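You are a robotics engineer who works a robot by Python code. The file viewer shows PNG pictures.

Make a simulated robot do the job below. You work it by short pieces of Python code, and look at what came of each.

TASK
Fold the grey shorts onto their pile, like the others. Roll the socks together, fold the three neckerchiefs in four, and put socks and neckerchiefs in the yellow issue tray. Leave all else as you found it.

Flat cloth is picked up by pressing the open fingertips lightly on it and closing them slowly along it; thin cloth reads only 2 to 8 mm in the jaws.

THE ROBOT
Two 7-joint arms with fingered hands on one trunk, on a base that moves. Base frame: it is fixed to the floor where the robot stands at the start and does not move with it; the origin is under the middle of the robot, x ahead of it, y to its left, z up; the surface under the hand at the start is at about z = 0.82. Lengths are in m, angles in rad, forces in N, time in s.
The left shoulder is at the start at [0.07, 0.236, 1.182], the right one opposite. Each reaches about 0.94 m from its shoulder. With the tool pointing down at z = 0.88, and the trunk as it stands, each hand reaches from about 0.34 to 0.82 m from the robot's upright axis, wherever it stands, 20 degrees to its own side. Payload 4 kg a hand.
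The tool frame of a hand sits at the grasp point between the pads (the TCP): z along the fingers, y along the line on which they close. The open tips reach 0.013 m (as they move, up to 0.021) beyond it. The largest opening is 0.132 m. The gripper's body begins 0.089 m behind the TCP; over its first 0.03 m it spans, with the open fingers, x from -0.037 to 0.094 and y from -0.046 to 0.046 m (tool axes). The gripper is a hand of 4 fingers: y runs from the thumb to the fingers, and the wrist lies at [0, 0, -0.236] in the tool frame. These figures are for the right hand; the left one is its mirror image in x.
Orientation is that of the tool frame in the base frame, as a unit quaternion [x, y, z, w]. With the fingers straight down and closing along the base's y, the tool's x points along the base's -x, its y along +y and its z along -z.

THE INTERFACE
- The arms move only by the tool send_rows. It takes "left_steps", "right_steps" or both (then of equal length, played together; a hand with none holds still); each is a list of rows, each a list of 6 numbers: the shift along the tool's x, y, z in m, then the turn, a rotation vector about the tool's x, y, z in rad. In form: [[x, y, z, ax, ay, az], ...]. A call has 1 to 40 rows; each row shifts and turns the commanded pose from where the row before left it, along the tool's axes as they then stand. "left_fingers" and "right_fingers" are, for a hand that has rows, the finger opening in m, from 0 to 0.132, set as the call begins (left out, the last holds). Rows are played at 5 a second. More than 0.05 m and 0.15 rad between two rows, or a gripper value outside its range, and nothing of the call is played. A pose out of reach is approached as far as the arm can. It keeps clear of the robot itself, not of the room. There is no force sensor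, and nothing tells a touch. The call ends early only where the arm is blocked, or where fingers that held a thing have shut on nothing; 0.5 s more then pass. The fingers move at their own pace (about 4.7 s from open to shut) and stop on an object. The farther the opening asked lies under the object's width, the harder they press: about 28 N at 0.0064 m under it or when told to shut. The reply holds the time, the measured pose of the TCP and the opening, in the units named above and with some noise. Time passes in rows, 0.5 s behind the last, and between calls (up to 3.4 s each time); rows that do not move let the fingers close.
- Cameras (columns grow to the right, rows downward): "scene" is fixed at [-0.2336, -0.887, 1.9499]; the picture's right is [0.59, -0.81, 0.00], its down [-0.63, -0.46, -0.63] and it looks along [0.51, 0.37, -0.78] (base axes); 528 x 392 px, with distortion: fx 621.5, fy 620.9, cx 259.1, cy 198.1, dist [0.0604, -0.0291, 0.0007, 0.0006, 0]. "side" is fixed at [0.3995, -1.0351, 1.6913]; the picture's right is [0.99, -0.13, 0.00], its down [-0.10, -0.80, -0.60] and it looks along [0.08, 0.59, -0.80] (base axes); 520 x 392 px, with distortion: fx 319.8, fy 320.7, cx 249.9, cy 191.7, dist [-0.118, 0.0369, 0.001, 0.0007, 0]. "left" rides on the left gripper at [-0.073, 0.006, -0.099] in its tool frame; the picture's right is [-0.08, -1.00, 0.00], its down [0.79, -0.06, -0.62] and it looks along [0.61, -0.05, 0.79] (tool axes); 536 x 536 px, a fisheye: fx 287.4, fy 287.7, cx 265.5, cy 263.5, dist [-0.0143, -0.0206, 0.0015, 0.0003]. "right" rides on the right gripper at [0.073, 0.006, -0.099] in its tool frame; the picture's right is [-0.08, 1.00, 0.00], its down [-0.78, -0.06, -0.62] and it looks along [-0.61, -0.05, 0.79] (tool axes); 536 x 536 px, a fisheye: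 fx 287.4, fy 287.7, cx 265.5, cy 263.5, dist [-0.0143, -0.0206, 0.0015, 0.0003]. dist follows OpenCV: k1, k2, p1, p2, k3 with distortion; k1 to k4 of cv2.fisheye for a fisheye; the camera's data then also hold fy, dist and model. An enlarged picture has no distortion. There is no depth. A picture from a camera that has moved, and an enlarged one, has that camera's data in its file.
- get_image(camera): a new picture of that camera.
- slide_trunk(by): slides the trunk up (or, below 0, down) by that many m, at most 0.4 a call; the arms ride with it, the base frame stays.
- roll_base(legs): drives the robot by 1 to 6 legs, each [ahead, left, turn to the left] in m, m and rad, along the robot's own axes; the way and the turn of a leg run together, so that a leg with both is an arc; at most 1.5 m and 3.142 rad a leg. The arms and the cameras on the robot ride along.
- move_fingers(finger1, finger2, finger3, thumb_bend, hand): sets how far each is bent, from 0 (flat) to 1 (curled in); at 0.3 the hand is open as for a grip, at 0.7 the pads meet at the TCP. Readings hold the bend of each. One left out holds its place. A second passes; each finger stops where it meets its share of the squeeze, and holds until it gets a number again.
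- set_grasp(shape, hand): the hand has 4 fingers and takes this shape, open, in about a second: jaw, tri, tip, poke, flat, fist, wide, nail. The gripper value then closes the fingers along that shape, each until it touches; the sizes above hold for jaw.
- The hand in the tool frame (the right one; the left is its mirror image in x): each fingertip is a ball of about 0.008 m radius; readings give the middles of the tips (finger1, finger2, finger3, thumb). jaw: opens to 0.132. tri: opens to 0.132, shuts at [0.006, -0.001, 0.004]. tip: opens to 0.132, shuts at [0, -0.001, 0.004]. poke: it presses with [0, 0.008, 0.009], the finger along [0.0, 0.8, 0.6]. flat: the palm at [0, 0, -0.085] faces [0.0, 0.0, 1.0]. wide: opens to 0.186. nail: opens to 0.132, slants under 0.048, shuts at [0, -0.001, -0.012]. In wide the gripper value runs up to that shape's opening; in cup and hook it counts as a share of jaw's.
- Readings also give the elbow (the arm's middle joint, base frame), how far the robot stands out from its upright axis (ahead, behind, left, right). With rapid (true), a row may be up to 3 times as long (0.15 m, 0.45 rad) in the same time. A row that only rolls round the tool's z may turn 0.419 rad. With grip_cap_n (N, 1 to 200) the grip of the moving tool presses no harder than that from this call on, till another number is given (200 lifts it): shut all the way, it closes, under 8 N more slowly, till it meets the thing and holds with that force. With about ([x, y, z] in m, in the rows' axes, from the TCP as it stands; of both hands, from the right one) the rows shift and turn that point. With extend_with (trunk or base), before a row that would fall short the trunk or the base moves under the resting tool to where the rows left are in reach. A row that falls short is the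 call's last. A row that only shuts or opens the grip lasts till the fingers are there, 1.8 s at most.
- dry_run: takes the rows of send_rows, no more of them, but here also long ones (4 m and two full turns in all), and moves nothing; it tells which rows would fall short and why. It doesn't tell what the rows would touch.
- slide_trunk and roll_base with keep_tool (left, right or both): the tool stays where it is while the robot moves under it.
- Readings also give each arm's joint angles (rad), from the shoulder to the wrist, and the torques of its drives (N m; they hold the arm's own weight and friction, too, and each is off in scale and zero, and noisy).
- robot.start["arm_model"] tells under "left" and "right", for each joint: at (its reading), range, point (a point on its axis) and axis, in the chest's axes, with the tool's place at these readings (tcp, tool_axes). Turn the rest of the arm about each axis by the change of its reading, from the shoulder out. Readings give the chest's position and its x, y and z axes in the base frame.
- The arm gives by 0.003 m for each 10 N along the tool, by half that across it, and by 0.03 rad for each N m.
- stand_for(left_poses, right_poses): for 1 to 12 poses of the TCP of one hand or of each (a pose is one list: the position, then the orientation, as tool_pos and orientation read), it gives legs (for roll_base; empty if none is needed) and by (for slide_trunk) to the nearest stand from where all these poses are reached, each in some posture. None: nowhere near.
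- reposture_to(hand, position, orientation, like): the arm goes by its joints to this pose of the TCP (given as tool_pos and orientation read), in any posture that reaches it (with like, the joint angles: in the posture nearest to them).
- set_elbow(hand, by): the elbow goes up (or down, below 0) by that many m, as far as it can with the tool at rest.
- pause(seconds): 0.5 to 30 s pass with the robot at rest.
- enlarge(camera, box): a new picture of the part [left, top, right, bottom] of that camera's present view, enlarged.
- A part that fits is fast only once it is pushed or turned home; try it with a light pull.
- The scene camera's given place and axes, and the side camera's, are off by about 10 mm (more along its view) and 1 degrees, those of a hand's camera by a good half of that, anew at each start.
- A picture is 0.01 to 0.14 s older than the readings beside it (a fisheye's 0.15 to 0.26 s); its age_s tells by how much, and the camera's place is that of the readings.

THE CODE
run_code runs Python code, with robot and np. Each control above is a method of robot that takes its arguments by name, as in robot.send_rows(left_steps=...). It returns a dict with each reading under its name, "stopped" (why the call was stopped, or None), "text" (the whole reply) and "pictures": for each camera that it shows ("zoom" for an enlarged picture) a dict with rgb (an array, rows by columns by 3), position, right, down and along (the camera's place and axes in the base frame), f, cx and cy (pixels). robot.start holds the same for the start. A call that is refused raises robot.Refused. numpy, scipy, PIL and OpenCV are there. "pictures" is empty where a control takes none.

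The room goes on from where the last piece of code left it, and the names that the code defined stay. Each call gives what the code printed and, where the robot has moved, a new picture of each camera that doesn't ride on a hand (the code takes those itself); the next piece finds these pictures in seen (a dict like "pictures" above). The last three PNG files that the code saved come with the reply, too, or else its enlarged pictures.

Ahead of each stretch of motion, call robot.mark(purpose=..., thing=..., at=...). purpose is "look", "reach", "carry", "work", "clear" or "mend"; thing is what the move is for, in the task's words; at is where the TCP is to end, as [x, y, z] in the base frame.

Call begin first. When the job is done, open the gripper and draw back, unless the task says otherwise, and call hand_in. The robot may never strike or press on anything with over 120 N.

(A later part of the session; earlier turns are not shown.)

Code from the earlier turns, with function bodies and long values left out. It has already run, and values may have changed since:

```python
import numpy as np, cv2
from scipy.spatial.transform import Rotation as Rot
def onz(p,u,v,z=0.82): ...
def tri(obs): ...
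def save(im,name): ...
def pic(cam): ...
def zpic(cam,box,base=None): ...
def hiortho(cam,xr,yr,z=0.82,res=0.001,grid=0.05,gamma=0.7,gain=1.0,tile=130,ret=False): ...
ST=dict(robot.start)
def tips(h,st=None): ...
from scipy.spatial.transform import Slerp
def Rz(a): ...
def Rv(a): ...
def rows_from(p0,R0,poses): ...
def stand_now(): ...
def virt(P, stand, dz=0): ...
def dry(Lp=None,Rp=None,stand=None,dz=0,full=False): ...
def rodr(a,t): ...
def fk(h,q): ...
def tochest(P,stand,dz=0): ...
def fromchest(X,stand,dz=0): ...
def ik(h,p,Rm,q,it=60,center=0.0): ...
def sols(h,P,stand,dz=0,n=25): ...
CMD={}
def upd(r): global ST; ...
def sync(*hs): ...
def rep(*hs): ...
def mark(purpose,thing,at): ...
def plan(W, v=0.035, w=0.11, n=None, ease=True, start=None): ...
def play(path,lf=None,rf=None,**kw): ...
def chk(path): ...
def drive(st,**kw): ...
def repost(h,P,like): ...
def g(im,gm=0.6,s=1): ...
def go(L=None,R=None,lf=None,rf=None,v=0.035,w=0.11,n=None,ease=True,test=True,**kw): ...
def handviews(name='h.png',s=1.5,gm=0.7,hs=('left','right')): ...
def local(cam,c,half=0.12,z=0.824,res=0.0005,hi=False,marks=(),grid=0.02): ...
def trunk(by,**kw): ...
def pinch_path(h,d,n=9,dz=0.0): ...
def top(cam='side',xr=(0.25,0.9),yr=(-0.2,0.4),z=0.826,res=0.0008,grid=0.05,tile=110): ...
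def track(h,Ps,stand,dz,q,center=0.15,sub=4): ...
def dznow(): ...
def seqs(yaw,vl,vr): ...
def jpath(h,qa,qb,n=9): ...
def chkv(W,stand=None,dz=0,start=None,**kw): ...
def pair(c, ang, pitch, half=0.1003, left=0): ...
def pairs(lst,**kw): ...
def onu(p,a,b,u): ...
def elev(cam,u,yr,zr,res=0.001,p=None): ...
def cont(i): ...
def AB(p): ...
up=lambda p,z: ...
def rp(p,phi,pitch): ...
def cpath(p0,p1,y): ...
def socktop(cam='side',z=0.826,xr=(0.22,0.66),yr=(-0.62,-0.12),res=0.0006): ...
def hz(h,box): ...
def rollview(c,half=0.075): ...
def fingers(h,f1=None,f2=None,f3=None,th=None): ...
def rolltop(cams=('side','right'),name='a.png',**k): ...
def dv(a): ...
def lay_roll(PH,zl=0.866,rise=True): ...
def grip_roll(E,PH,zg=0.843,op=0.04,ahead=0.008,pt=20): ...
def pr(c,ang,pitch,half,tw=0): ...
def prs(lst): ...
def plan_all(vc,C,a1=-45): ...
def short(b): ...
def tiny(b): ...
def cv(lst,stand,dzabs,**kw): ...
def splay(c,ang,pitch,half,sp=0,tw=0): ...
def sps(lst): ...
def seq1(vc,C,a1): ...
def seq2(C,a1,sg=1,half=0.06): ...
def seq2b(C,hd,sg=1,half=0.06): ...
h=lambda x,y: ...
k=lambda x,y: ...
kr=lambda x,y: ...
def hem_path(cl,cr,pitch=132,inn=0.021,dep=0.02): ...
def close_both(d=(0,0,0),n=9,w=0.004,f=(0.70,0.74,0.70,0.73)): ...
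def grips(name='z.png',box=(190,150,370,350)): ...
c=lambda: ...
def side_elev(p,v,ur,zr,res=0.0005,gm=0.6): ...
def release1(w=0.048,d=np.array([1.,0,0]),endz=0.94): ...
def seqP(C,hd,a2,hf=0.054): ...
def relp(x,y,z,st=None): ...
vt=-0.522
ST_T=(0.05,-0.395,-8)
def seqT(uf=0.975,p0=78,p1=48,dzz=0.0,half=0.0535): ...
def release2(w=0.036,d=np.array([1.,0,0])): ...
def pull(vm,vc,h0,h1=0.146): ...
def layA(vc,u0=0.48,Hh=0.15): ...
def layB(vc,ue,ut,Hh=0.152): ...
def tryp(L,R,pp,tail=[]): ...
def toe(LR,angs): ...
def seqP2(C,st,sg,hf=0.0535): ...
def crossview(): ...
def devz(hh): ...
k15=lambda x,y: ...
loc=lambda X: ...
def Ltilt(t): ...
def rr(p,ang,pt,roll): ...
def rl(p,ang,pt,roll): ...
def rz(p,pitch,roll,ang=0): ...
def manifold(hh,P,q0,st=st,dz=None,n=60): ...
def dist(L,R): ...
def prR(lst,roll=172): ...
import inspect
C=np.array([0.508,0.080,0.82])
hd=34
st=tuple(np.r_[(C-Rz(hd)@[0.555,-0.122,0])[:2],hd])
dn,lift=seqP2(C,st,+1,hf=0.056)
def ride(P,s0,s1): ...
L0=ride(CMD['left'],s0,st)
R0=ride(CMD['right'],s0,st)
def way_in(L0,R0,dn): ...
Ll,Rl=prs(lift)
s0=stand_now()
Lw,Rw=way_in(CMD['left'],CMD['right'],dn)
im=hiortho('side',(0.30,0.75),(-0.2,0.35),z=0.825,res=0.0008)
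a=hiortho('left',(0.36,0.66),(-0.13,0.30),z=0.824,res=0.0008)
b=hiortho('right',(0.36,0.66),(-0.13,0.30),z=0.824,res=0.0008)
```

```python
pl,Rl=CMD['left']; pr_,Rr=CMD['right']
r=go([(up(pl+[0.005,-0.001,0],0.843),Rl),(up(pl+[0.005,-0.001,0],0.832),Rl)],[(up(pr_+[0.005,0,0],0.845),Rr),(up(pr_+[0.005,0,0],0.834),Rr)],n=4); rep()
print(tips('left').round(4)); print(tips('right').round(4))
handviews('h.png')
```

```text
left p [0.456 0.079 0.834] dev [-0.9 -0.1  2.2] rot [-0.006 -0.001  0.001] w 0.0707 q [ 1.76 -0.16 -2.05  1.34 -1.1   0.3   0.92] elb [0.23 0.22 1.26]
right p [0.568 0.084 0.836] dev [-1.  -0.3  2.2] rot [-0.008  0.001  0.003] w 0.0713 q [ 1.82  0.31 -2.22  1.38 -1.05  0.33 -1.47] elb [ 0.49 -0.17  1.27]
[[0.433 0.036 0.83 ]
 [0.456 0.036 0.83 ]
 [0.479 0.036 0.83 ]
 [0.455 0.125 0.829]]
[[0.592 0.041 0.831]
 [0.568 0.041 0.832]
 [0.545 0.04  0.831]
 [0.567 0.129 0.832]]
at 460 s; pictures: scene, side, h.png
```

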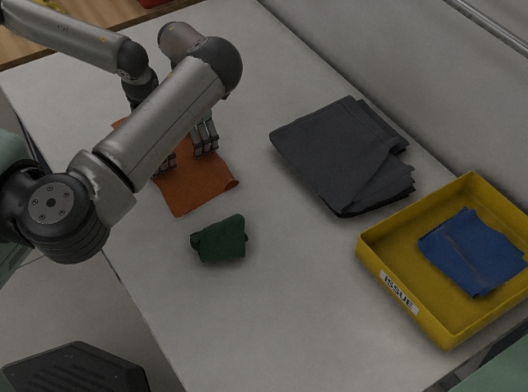

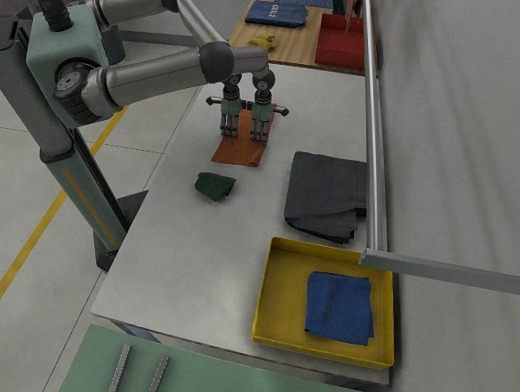

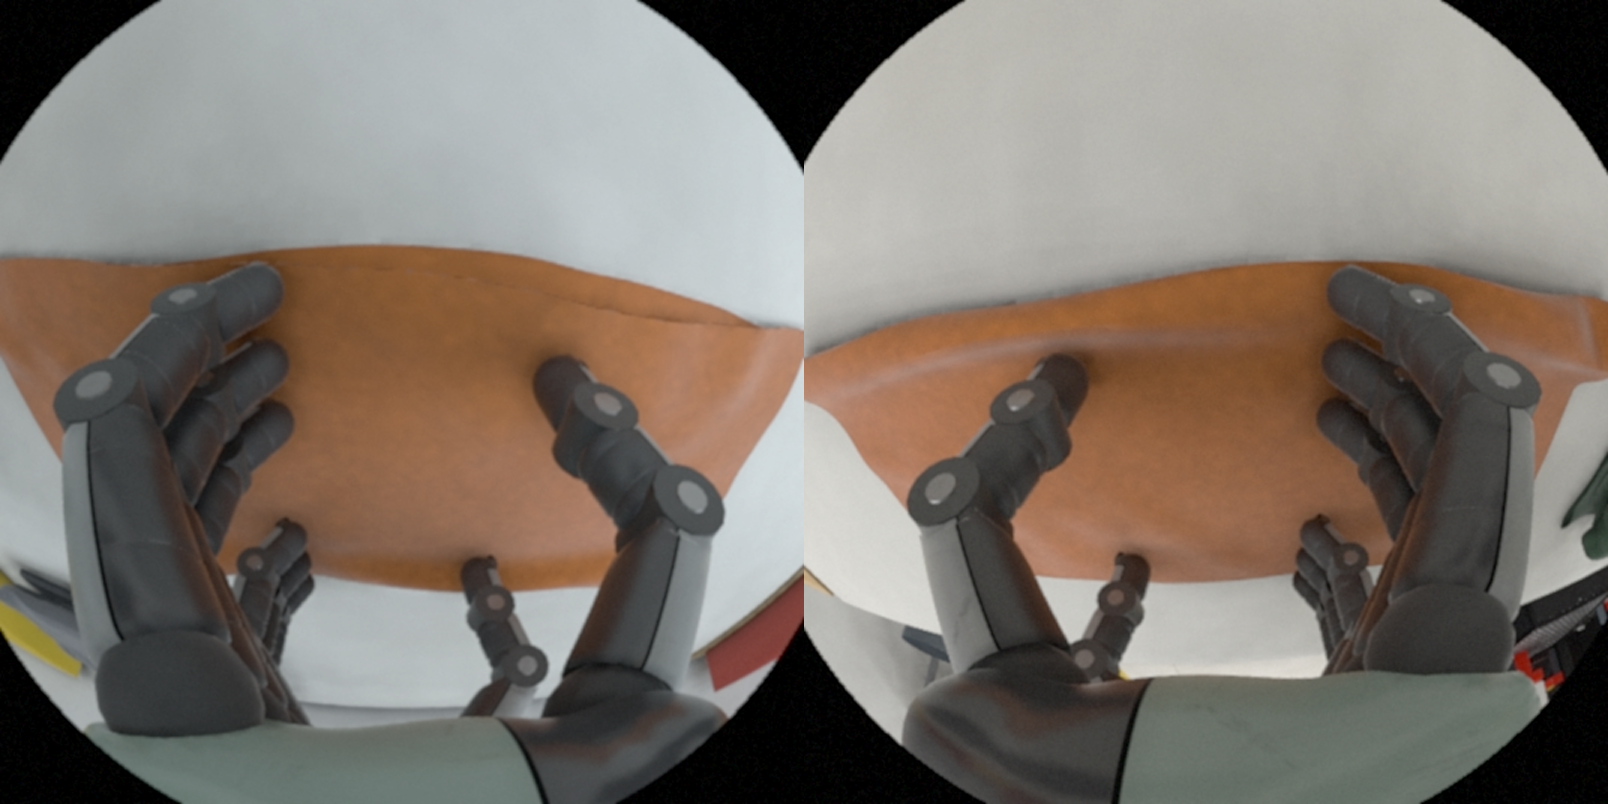

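```python
mark('work','orange neckerchief',CMD['right'][0])
r=play({hh:pinch_path(hh,[0,0,0],n=5) for hh in('left','right')},0.028,0.028); rep()
handviews('h.png')
im=hiortho('side',(0.30,0.75),(-0.2,0.35),z=0.825,res=0.0008)
save(im,'a.png')
```

```text
left p [0.456 0.079 0.834] dev [-0.9 -0.1  2. ] rot [-0.004 -0.001  0.001] w 0.0113 q [ 1.76 -0.16 -2.05  1.34 -1.1   0.3   0.92] elb [0.23 0.22 1.26]
right p [0.568 0.083 0.836] dev [-0.8 -0.6  1.7] rot [-0.006 -0.001  0.001] w 0.0122 q [ 1.82  0.31 -2.22  1.38 -1.05  0.33 -1.46] elb [ 0.49 -0.17  1.27]
at 462 s; pictures: scene, side, h.png, a.png
```

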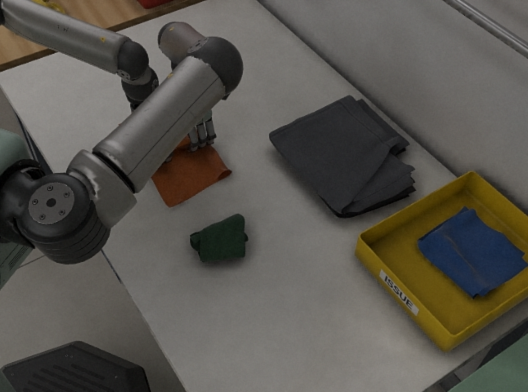

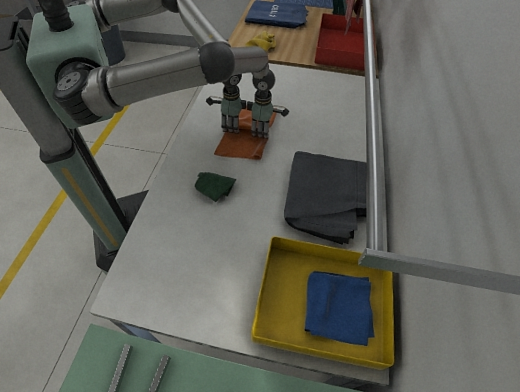

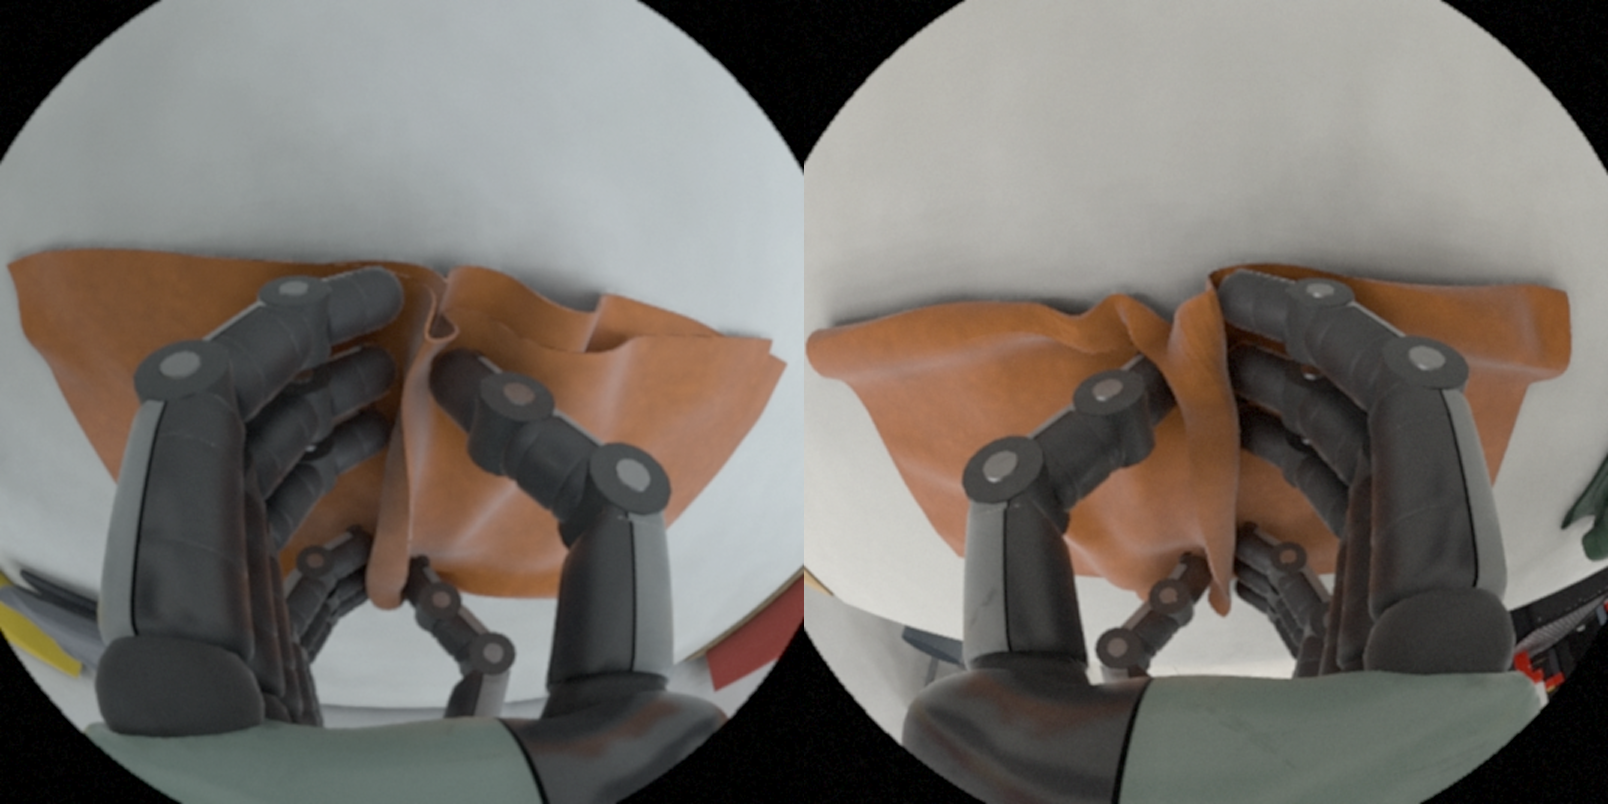

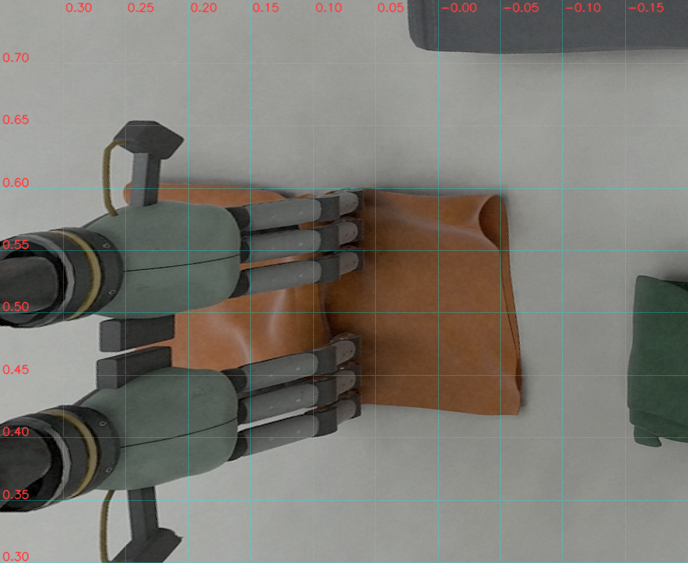

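```python
grips('z.png')
print({k_:v for k_,v in ST.items() if 'bend' in k_ or 'finger' in k_})
z=zpic('scene',[100,90,260,220]); save(g(z['rgb'],0.7,1.0),'s.png')
```

```text
{'left_bend': [0.68, 0.68, 0.68, 0.66], 'left_fingertips': [[-0.0238, 0.0115, 0.0044], [-0.0003, 0.0115, 0.0052], [0.0227, 0.0114, 0.0057], [0.0001, -0.0139, 0.0024]], 'right_bend': [0.67, 0.67, 0.67, 0.67], 'right_fingertips': [[0.0232, 0.013, 0.0047], [0.0003, 0.0131, 0.0046], [-0.0228, 0.0138, 0.0042], [0.0, -0.0138, 0.0036]]}
at 462 s; pictures: z.png, s.png
```

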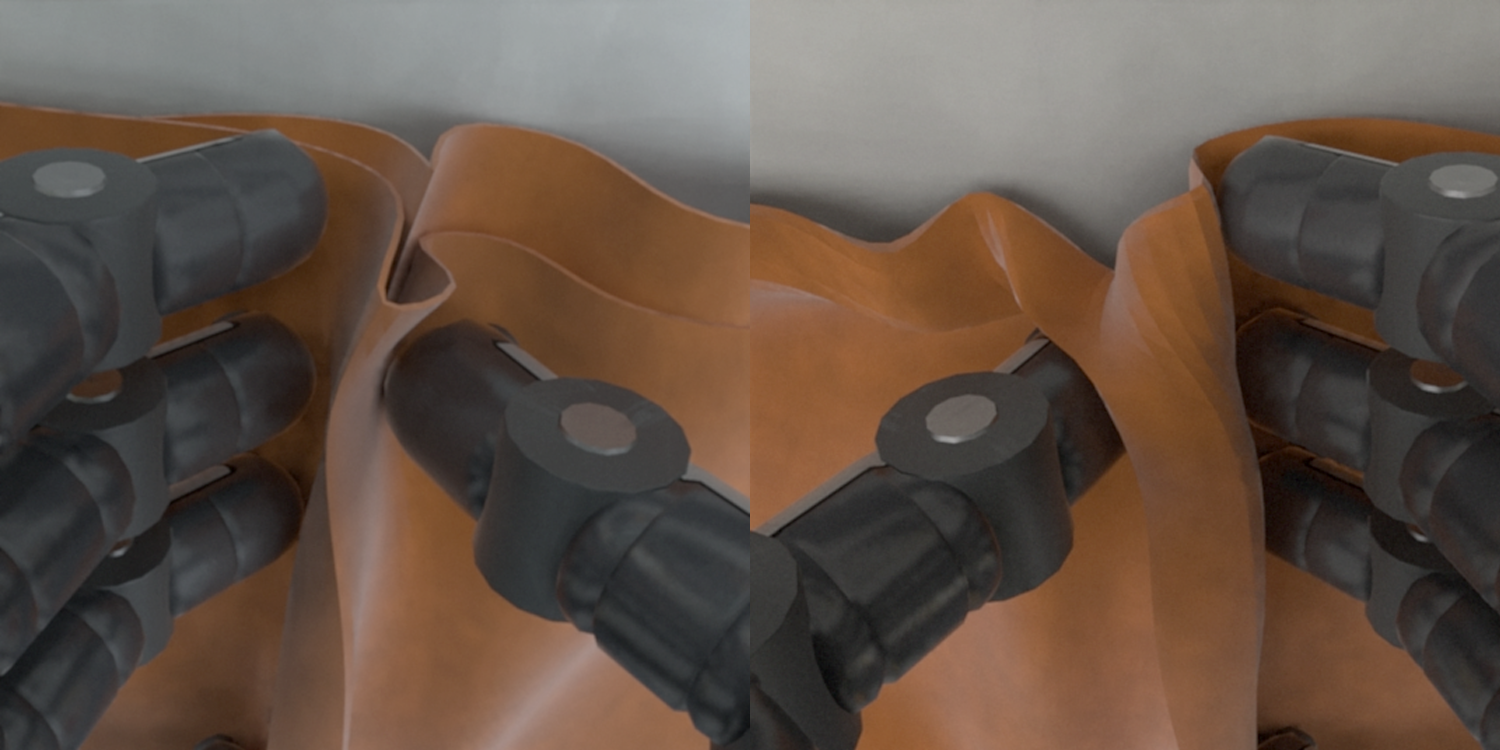

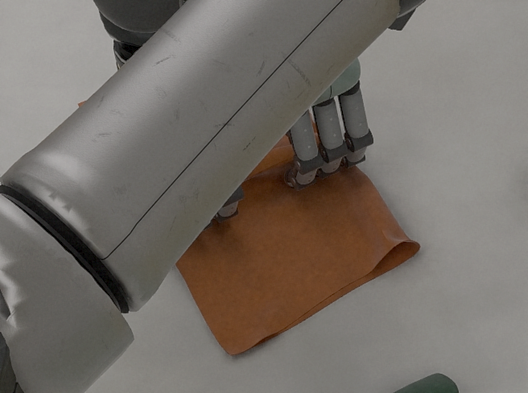

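```python
for hh in('left','right'): fingers(hh,0.695,0.735,0.695,0.725)
rep(); grips('z.png')
print({k_:v for k_,v in ST.items() if 'bend' in k_ or 'finger' in k_})
```

```text
left p [0.456 0.079 0.835] dev [-0.9 -0.5  2.5] rot [-0.004 -0.001  0.001] w 0.0149 q [ 1.76 -0.16 -2.05  1.33 -1.1   0.3   0.92] elb [0.23 0.22 1.26]
right p [0.568 0.083 0.837] dev [-0.9 -0.8  2.5] rot [-0.006 -0.001  0.001] w 0.016 q [ 1.82  0.31 -2.22  1.38 -1.05  0.33 -1.47] elb [ 0.49 -0.17  1.27]
{'left_bend': [0.69, 0.7, 0.69, 0.69], 'left_fingertips': [[-0.0234, 0.009, 0.0049], [-0.0003, 0.0081, 0.004], [0.0228, 0.0102, 0.0057], [-0.0001, -0.0109, 0.0039]], 'right_bend': [0.69, 0.7, 0.69, 0.69], 'right_fingertips': [[0.0224, 0.0099, 0.0058], [-0.0002, 0.008, 0.0038], [-0.0237, 0.0105, 0.0047], [0.0001, -0.0114, 0.0031]]}
at 464 s; pictures: scene, side, z.png
```

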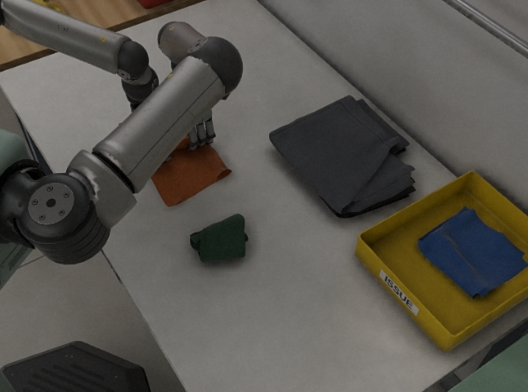

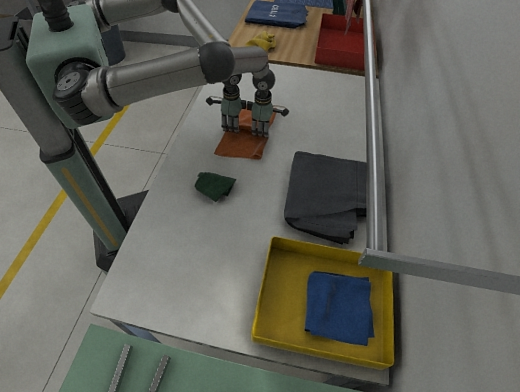

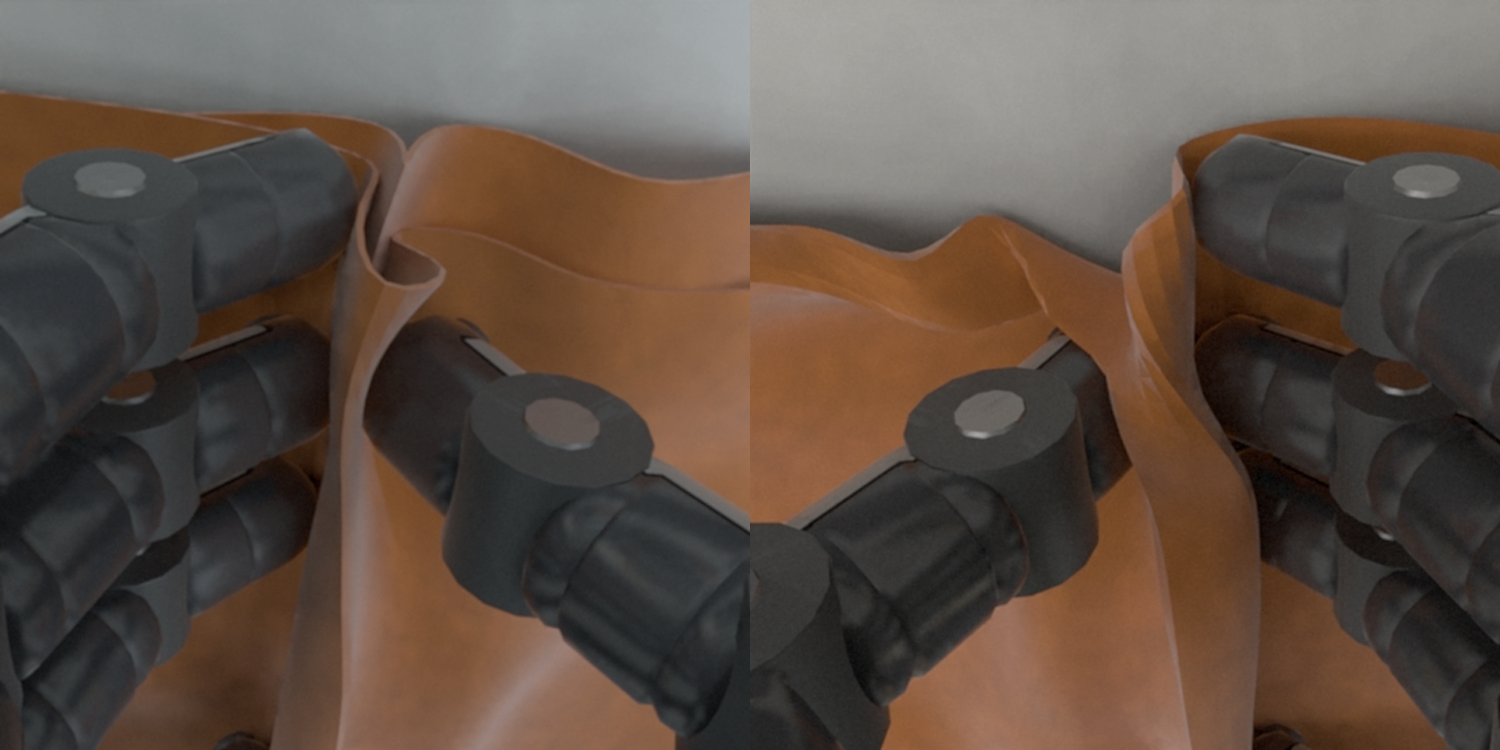

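```python
st_now=tuple(stand_now()); Cn=(CMD['left'][0]+CMD['right'][0])/2
dn,lift=seqP2(Cn,st_now,+1,hf=0.056)
mark('work','orange neckerchief',up(CMD['right'][0],1.075))
L=[(up(CMD['left'][0],0.90),CMD['left'][1])]; R=[(up(CMD['right'][0],0.902),CMD['right'][1])]
r=go(L,R,v=0.02); rep(); handviews('h.png')
z=zpic('side',[180,80,300,170]); save(g(z['rgb'],0.7,1.5),'s.png')
```

```text
left p [0.456 0.079 0.901] dev [-0.7  0.2  1.4] rot [-0.002 -0.002  0.001] w 0.0151 q [ 1.91 -0.13 -2.01  1.4  -1.14  0.4   0.95] elb [0.22 0.22 1.3 ]
right p [0.568 0.085 0.903] dev [-1.2  0.8  0.9] rot [-0.006 -0.001  0.001] w 0.0155 q [ 1.94  0.33 -2.18  1.43 -1.14  0.41 -1.47] elb [ 0.48 -0.18  1.31]
at 466 s; pictures: scene, side, h.png, s.png
```

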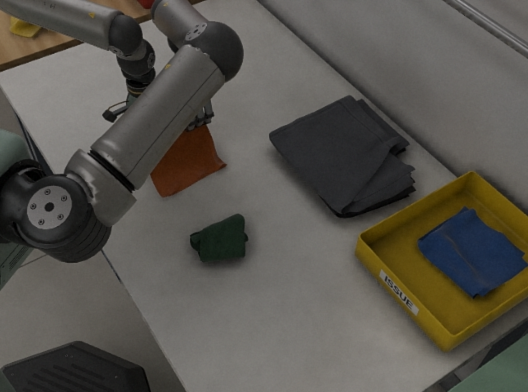

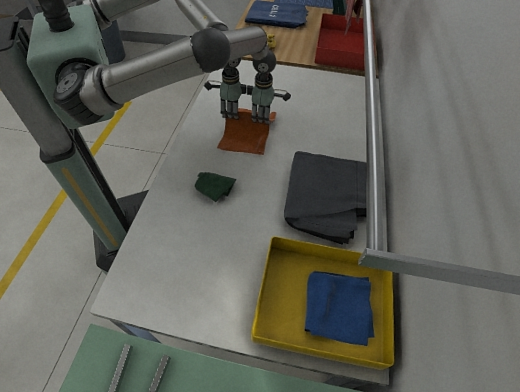

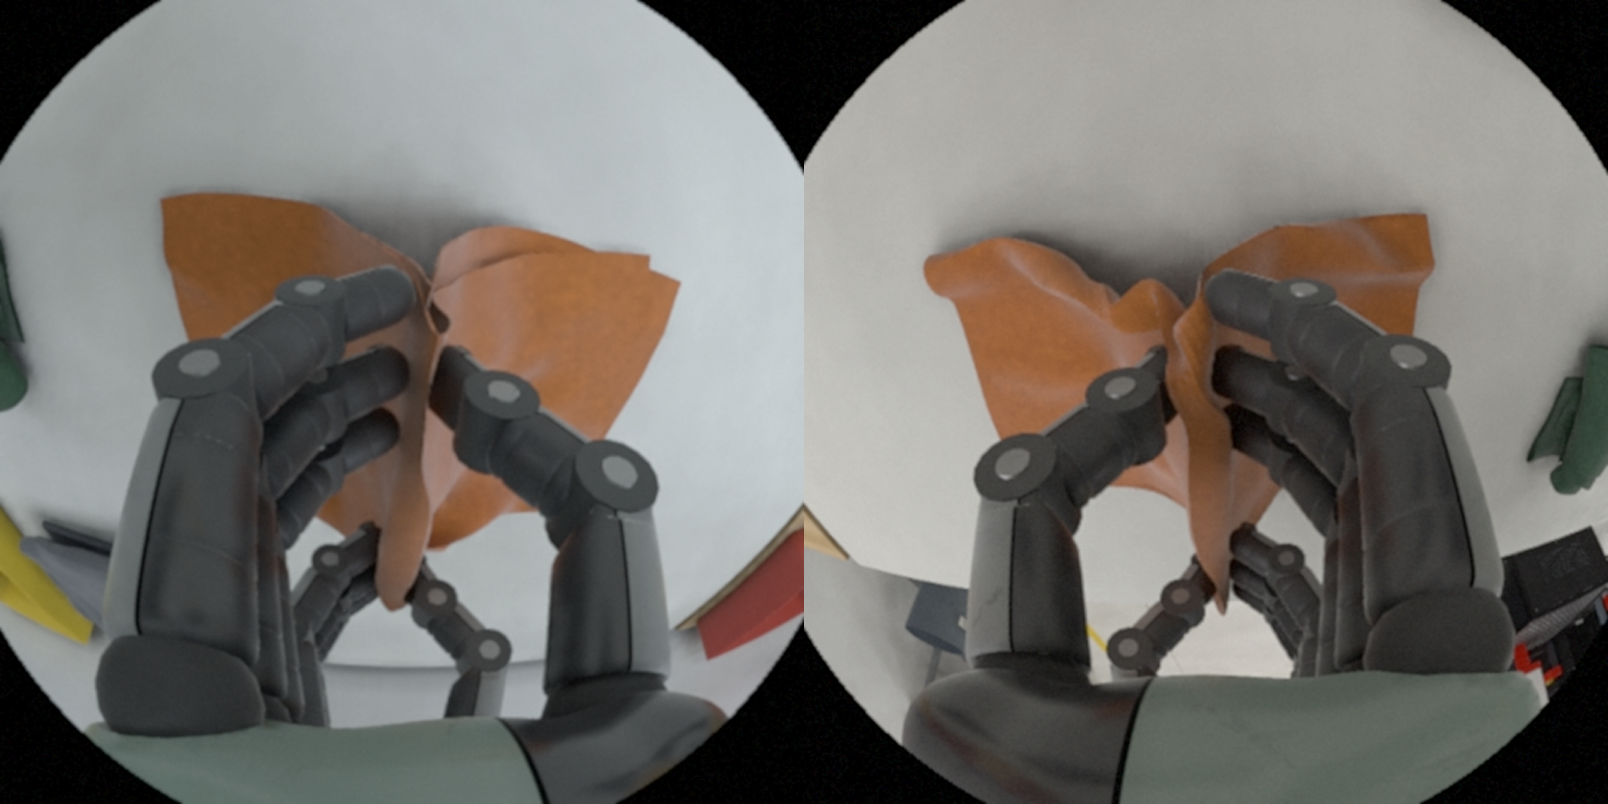

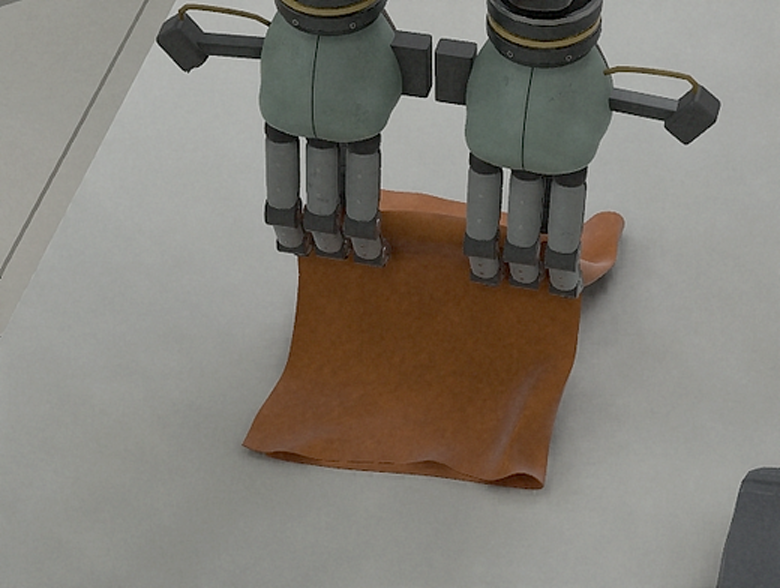

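```python
Ll,Rl=prs(lift[1:])
off=(CMD['right'][0]-CMD['left'][0]); print(off)
# keep the small offset between the hands as gripped
dR=np.array([0,0.0025,0.001]); 
Ll=[(p-Rz(a[1]-90)@dR,Rm) for (p,Rm),a in zip(Ll,lift[1:])]; Rl=[(p+Rz(a[1]-90)@dR,Rm) for (p,Rm),a in zip(Rl,lift[1:])]
r=go(Ll,Rl,v=0.025,w=0.10); rep(); handviews('h.png')
z=zpic('side',[170,40,310,170]); save(g(z['rgb'],0.7,1.5),'s.png')
```

```text
[0.112 0.005 0.002]
left p [0.431 0.247 1.075] dev [-2.4  1.1  1. ] rot [-0.002 -0.002 -0.003] w 0.0151 q [ 2.46  0.12 -2.19  2.07 -1.08 -0.16  0.41] elb [0.09 0.25 1.46]
right p [0.511 0.168 1.076] dev [-1.7  1.1  0.4] rot [-0.001  0.001  0.006] w 0.0155 q [ 2.14  0.43 -1.87  2.04 -1.19 -0.35 -0.12] elb [ 0.47 -0.23  1.38]
at 470 s; pictures: scene, side, h.png, s.png
```

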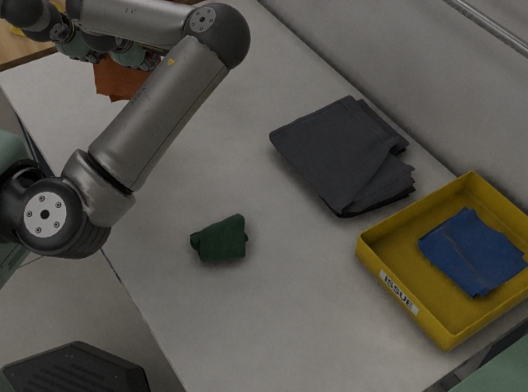

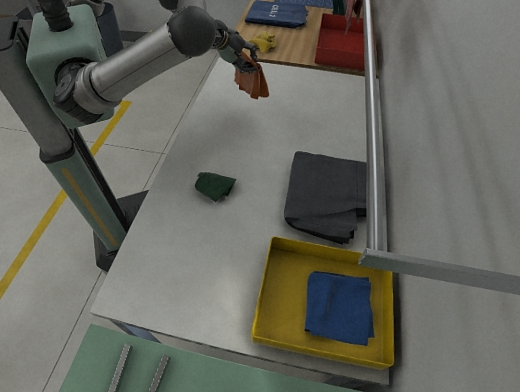

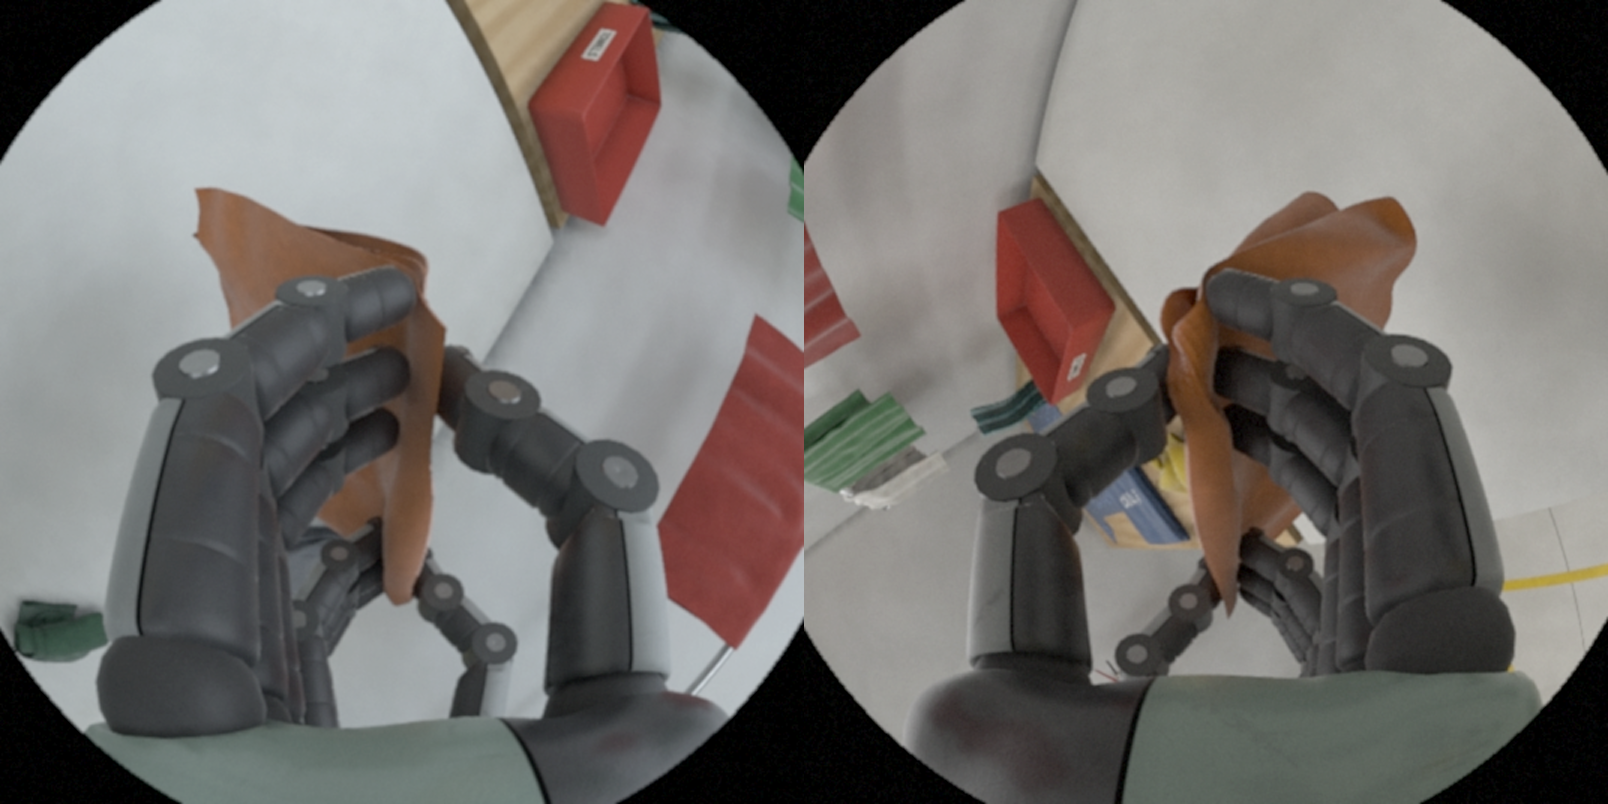

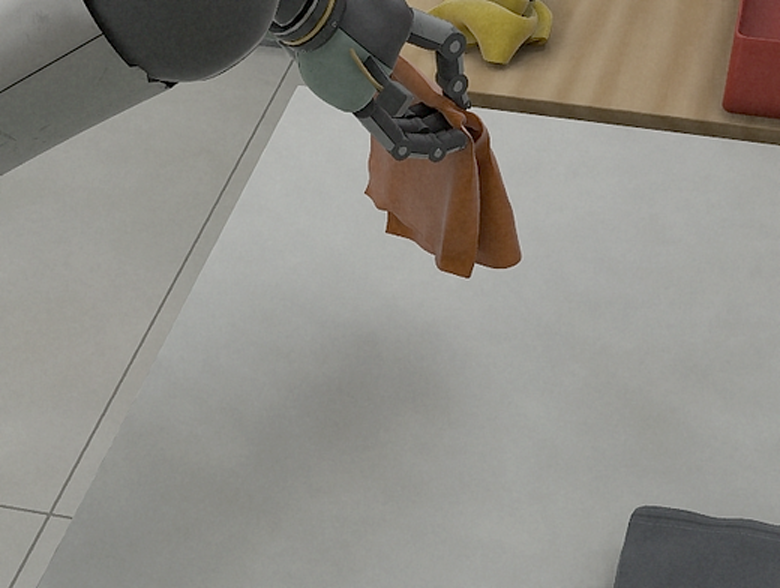

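```python
mark('carry','orange neckerchief',[0.845,vt-0.056,0.87])
print(ST_T,vt)
drive(ST_T); rep()
def prs2(lst):
    L,R=prs(lst)
    return [(p-Rz(a[1]-90)@dR,Rm) for (p,Rm),a in zip(L,lst)],[(p+Rz(a[1]-90)@dR,Rm) for (p,Rm),a in zip(R,lst)]
A=seqT(half=0.056)[:2]+[((0.975,vt,1.03),0,78,0.056)]
print(A)
L,R=prs2(A); print(tiny(chk(plan({'left':L,'right':R}))))
im=hiortho('side',(0.62,1.08),(-0.72,-0.30),z=0.83,res=0.0007); save(im,'a.png')
```

```text
(0.05, -0.395, -8) -0.522
stand [ 0.051 -0.397 -7.818]
left p [ 0.641 -0.42   1.075] dev [0. 0. 0.] rot [0. 0. 0.] w 0.0151 q [ 2.45  0.12 -2.19  2.07 -1.08 -0.15  0.41] elb [ 0.39 -0.19  1.46]
right p [ 0.647 -0.532  1.076] dev [0. 0. 0.] rot [0. 0. 0.] w 0.0155 q [ 2.14  0.42 -1.87  2.04 -1.2  -0.35 -0.1 ] elb [ 0.35 -0.79  1.38]
[((0.8, -0.502, 1.08), 0, 62, 0.056), ((0.955, -0.522, 1.055), 0, 78, 0.056), ((0.975, -0.522, 1.03), 0, 78, 0.056)]
['OK']
at 474 s; pictures: scene, side, a.png
```

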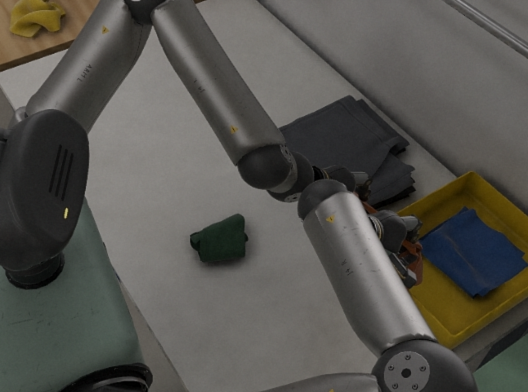

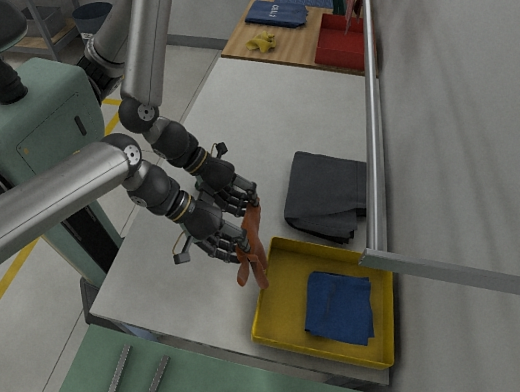

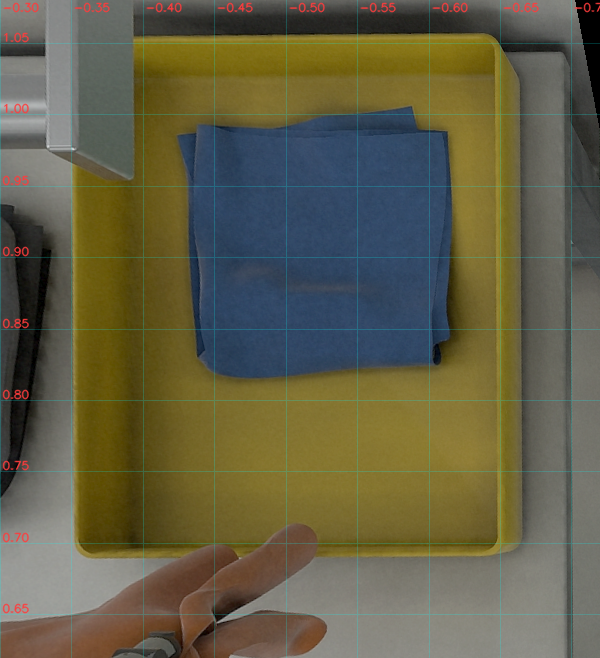

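```python
r=go(L,R,v=0.03,w=0.10); rep()
z=zpic('side',[290,200,420,370]); save(g(z['rgb'],0.7,1.5),'s.png')
z2=zpic('scene',[390,130,528,310]); save(g(z2['rgb'],0.7,1.5),'c.png')
handviews('h.png')
```

```text
left p [ 0.973 -0.467  1.028] dev [ 0.3 -1.  -1. ] rot [-0.     0.005  0.002] w 0.0153 q [ 1.67 -0.01 -2.19  0.84 -0.47 -0.73 -0.61] elb [ 0.49 -0.25  1.22]
right p [ 0.978 -0.576  1.032] dev [0.6 2.  1.3] rot [ 0.001 -0.001  0.002] w 0.0155 q [ 1.64  0.12 -2.17  0.87 -0.09 -0.49 -0.94] elb [ 0.43 -0.71  1.21]
at 479 s; pictures: scene, side, s.png, c.png, h.png
```

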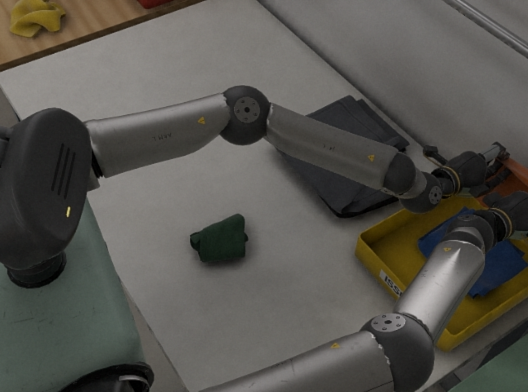

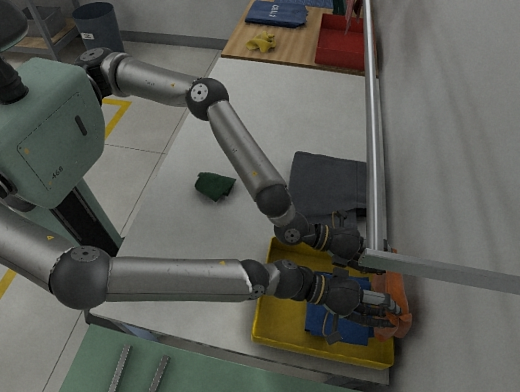

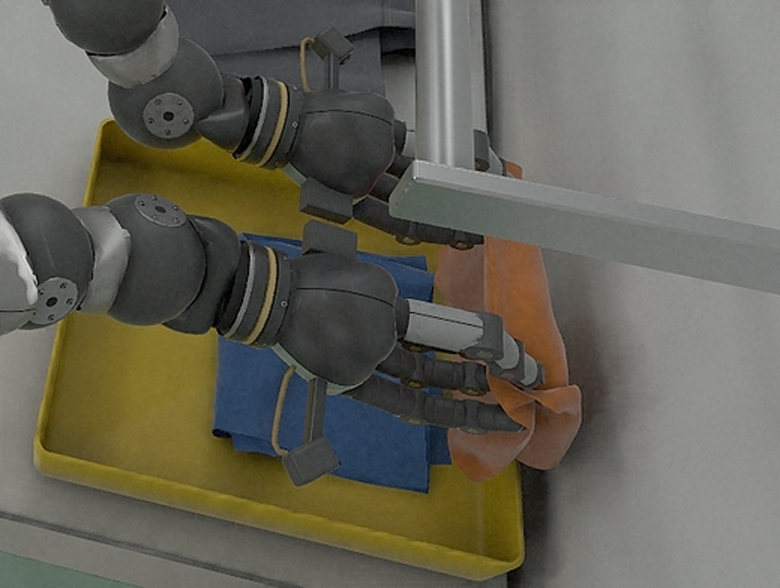

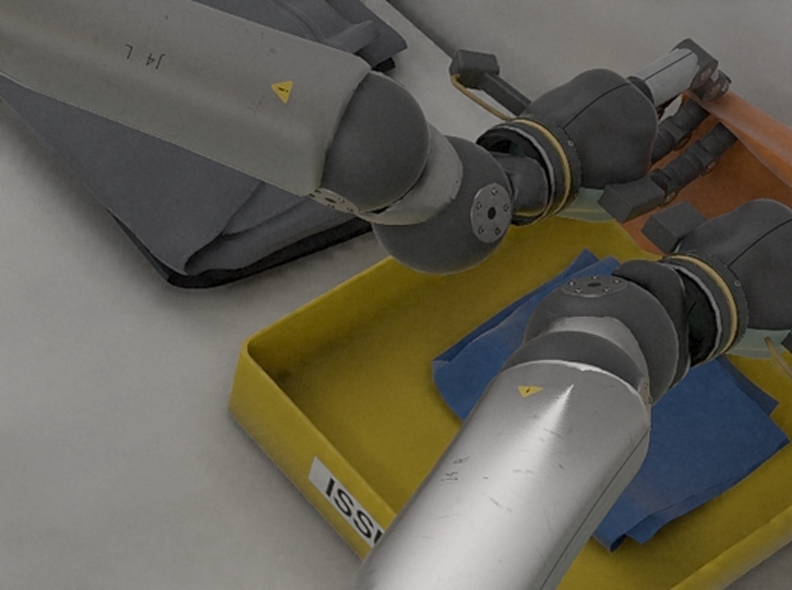

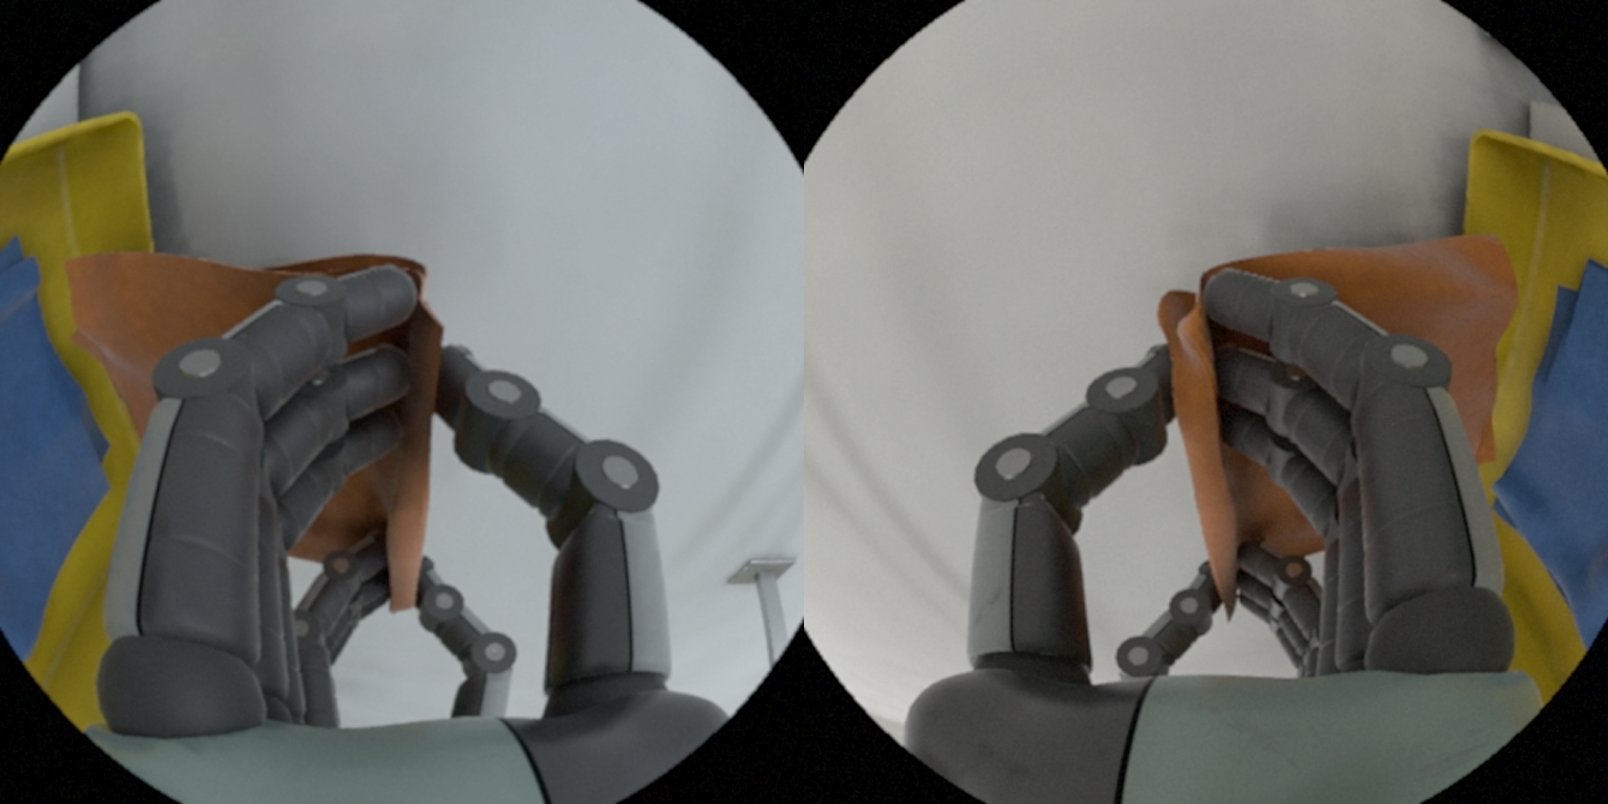

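```python
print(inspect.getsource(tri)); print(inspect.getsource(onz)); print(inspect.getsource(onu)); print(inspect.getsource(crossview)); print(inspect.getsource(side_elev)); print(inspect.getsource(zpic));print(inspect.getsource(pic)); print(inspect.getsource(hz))
pl_=pic('left'); pr_=pic('right')
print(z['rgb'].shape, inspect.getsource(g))
```

```text
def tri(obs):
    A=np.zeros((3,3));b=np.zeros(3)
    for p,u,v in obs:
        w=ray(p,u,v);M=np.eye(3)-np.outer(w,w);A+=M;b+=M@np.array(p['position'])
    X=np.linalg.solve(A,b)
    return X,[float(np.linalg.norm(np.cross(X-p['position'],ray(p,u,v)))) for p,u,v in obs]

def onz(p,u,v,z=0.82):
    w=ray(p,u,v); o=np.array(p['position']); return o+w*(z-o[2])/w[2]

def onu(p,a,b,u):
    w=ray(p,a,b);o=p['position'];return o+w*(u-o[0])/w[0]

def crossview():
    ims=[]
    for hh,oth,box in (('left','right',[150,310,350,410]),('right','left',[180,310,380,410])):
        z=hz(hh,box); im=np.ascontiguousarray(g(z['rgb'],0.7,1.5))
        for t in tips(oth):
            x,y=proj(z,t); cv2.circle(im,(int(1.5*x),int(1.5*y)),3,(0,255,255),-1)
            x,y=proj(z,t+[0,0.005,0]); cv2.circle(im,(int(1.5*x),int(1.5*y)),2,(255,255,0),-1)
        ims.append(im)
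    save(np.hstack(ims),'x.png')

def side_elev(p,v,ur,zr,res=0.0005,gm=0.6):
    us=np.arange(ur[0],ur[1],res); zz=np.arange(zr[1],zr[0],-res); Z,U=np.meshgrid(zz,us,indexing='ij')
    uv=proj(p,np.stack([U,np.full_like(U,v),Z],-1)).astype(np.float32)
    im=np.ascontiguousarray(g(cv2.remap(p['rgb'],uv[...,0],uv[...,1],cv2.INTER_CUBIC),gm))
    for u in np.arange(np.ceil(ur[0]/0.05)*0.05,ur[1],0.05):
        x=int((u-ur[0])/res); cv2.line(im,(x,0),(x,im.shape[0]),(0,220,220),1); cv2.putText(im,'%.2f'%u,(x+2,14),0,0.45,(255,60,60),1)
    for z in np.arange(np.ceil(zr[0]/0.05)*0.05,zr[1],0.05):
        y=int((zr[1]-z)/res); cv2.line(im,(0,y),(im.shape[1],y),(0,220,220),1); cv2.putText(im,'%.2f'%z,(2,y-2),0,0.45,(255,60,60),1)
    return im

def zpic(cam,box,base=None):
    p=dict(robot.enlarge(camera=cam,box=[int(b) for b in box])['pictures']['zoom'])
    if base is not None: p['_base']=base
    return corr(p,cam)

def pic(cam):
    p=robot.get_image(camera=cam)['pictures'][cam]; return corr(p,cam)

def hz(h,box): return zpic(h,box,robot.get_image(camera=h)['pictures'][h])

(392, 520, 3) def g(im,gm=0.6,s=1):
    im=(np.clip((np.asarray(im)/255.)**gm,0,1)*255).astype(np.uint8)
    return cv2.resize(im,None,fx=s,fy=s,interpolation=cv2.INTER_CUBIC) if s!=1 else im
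at 479 s; pictures: none, as the robot has not moved
```

```python
s=1/1.5
for nm,a,b in (('near R',(696,238),(478,480)),('far R',(696,238),(545,468)),('near R2',(711,300),(455,460)),):
    print(nm,tri([(pr_,a[0]*s,a[1]*s),(z,b[0]*s,b[1]*s)]))
for zz in (0.87,0.885,0.90):
    print(zz,'near',onz(z,478*s,480*s,zz).round(3),'far',onz(z,545*s,468*s,zz).round(3),'left corner',onz(pl_,68*s,262*s,zz).round(3), onz(pl_,72*s,335*s,zz).round(3),'right',onz(pr_,696*s,238*s,zz).round(3))
a=side_elev(pr_,-0.60,(0.88,1.10),(0.82,1.08),res=0.0004); b=side_elev(pl_,-0.44,(0.88,1.10),(0.82,1.08),res=0.0004); c=side_elev(z,-0.60,(0.88,1.10),(0.82,1.08),res=0.0004)
save(np.hstack([b,a,c]),'e.png')
```

```text
near R (array([ 1.005, -0.606,  0.889]), [0.004839755171874212, 0.00483975517187407])
far R (array([ 1.093, -0.566,  0.784]), [0.004123041770234482, 0.004123041770234662])
near R2 (array([ 0.981, -0.595,  0.905]), [0.010779475011246238, 0.010779475011246124])
0.87 near [ 1.012 -0.606  0.87 ] far [ 1.059 -0.587  0.87 ] left corner [ 0.99  -0.448  0.87 ] [ 0.981 -0.481  0.87 ] right [ 1.022 -0.596  0.87 ]
0.885 near [ 1.007 -0.61   0.885] far [ 1.053 -0.591  0.885] left corner [ 0.98  -0.443  0.885] [ 0.972 -0.473  0.885] right [ 1.009 -0.6    0.885]
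0.9 near [ 1.001 -0.614  0.9  ] far [ 1.047 -0.596  0.9  ] left corner [ 0.97  -0.439  0.9  ] [ 0.963 -0.466  0.9  ] right [ 0.997 -0.604  0.9  ]
at 479 s; pictures: e.png
```

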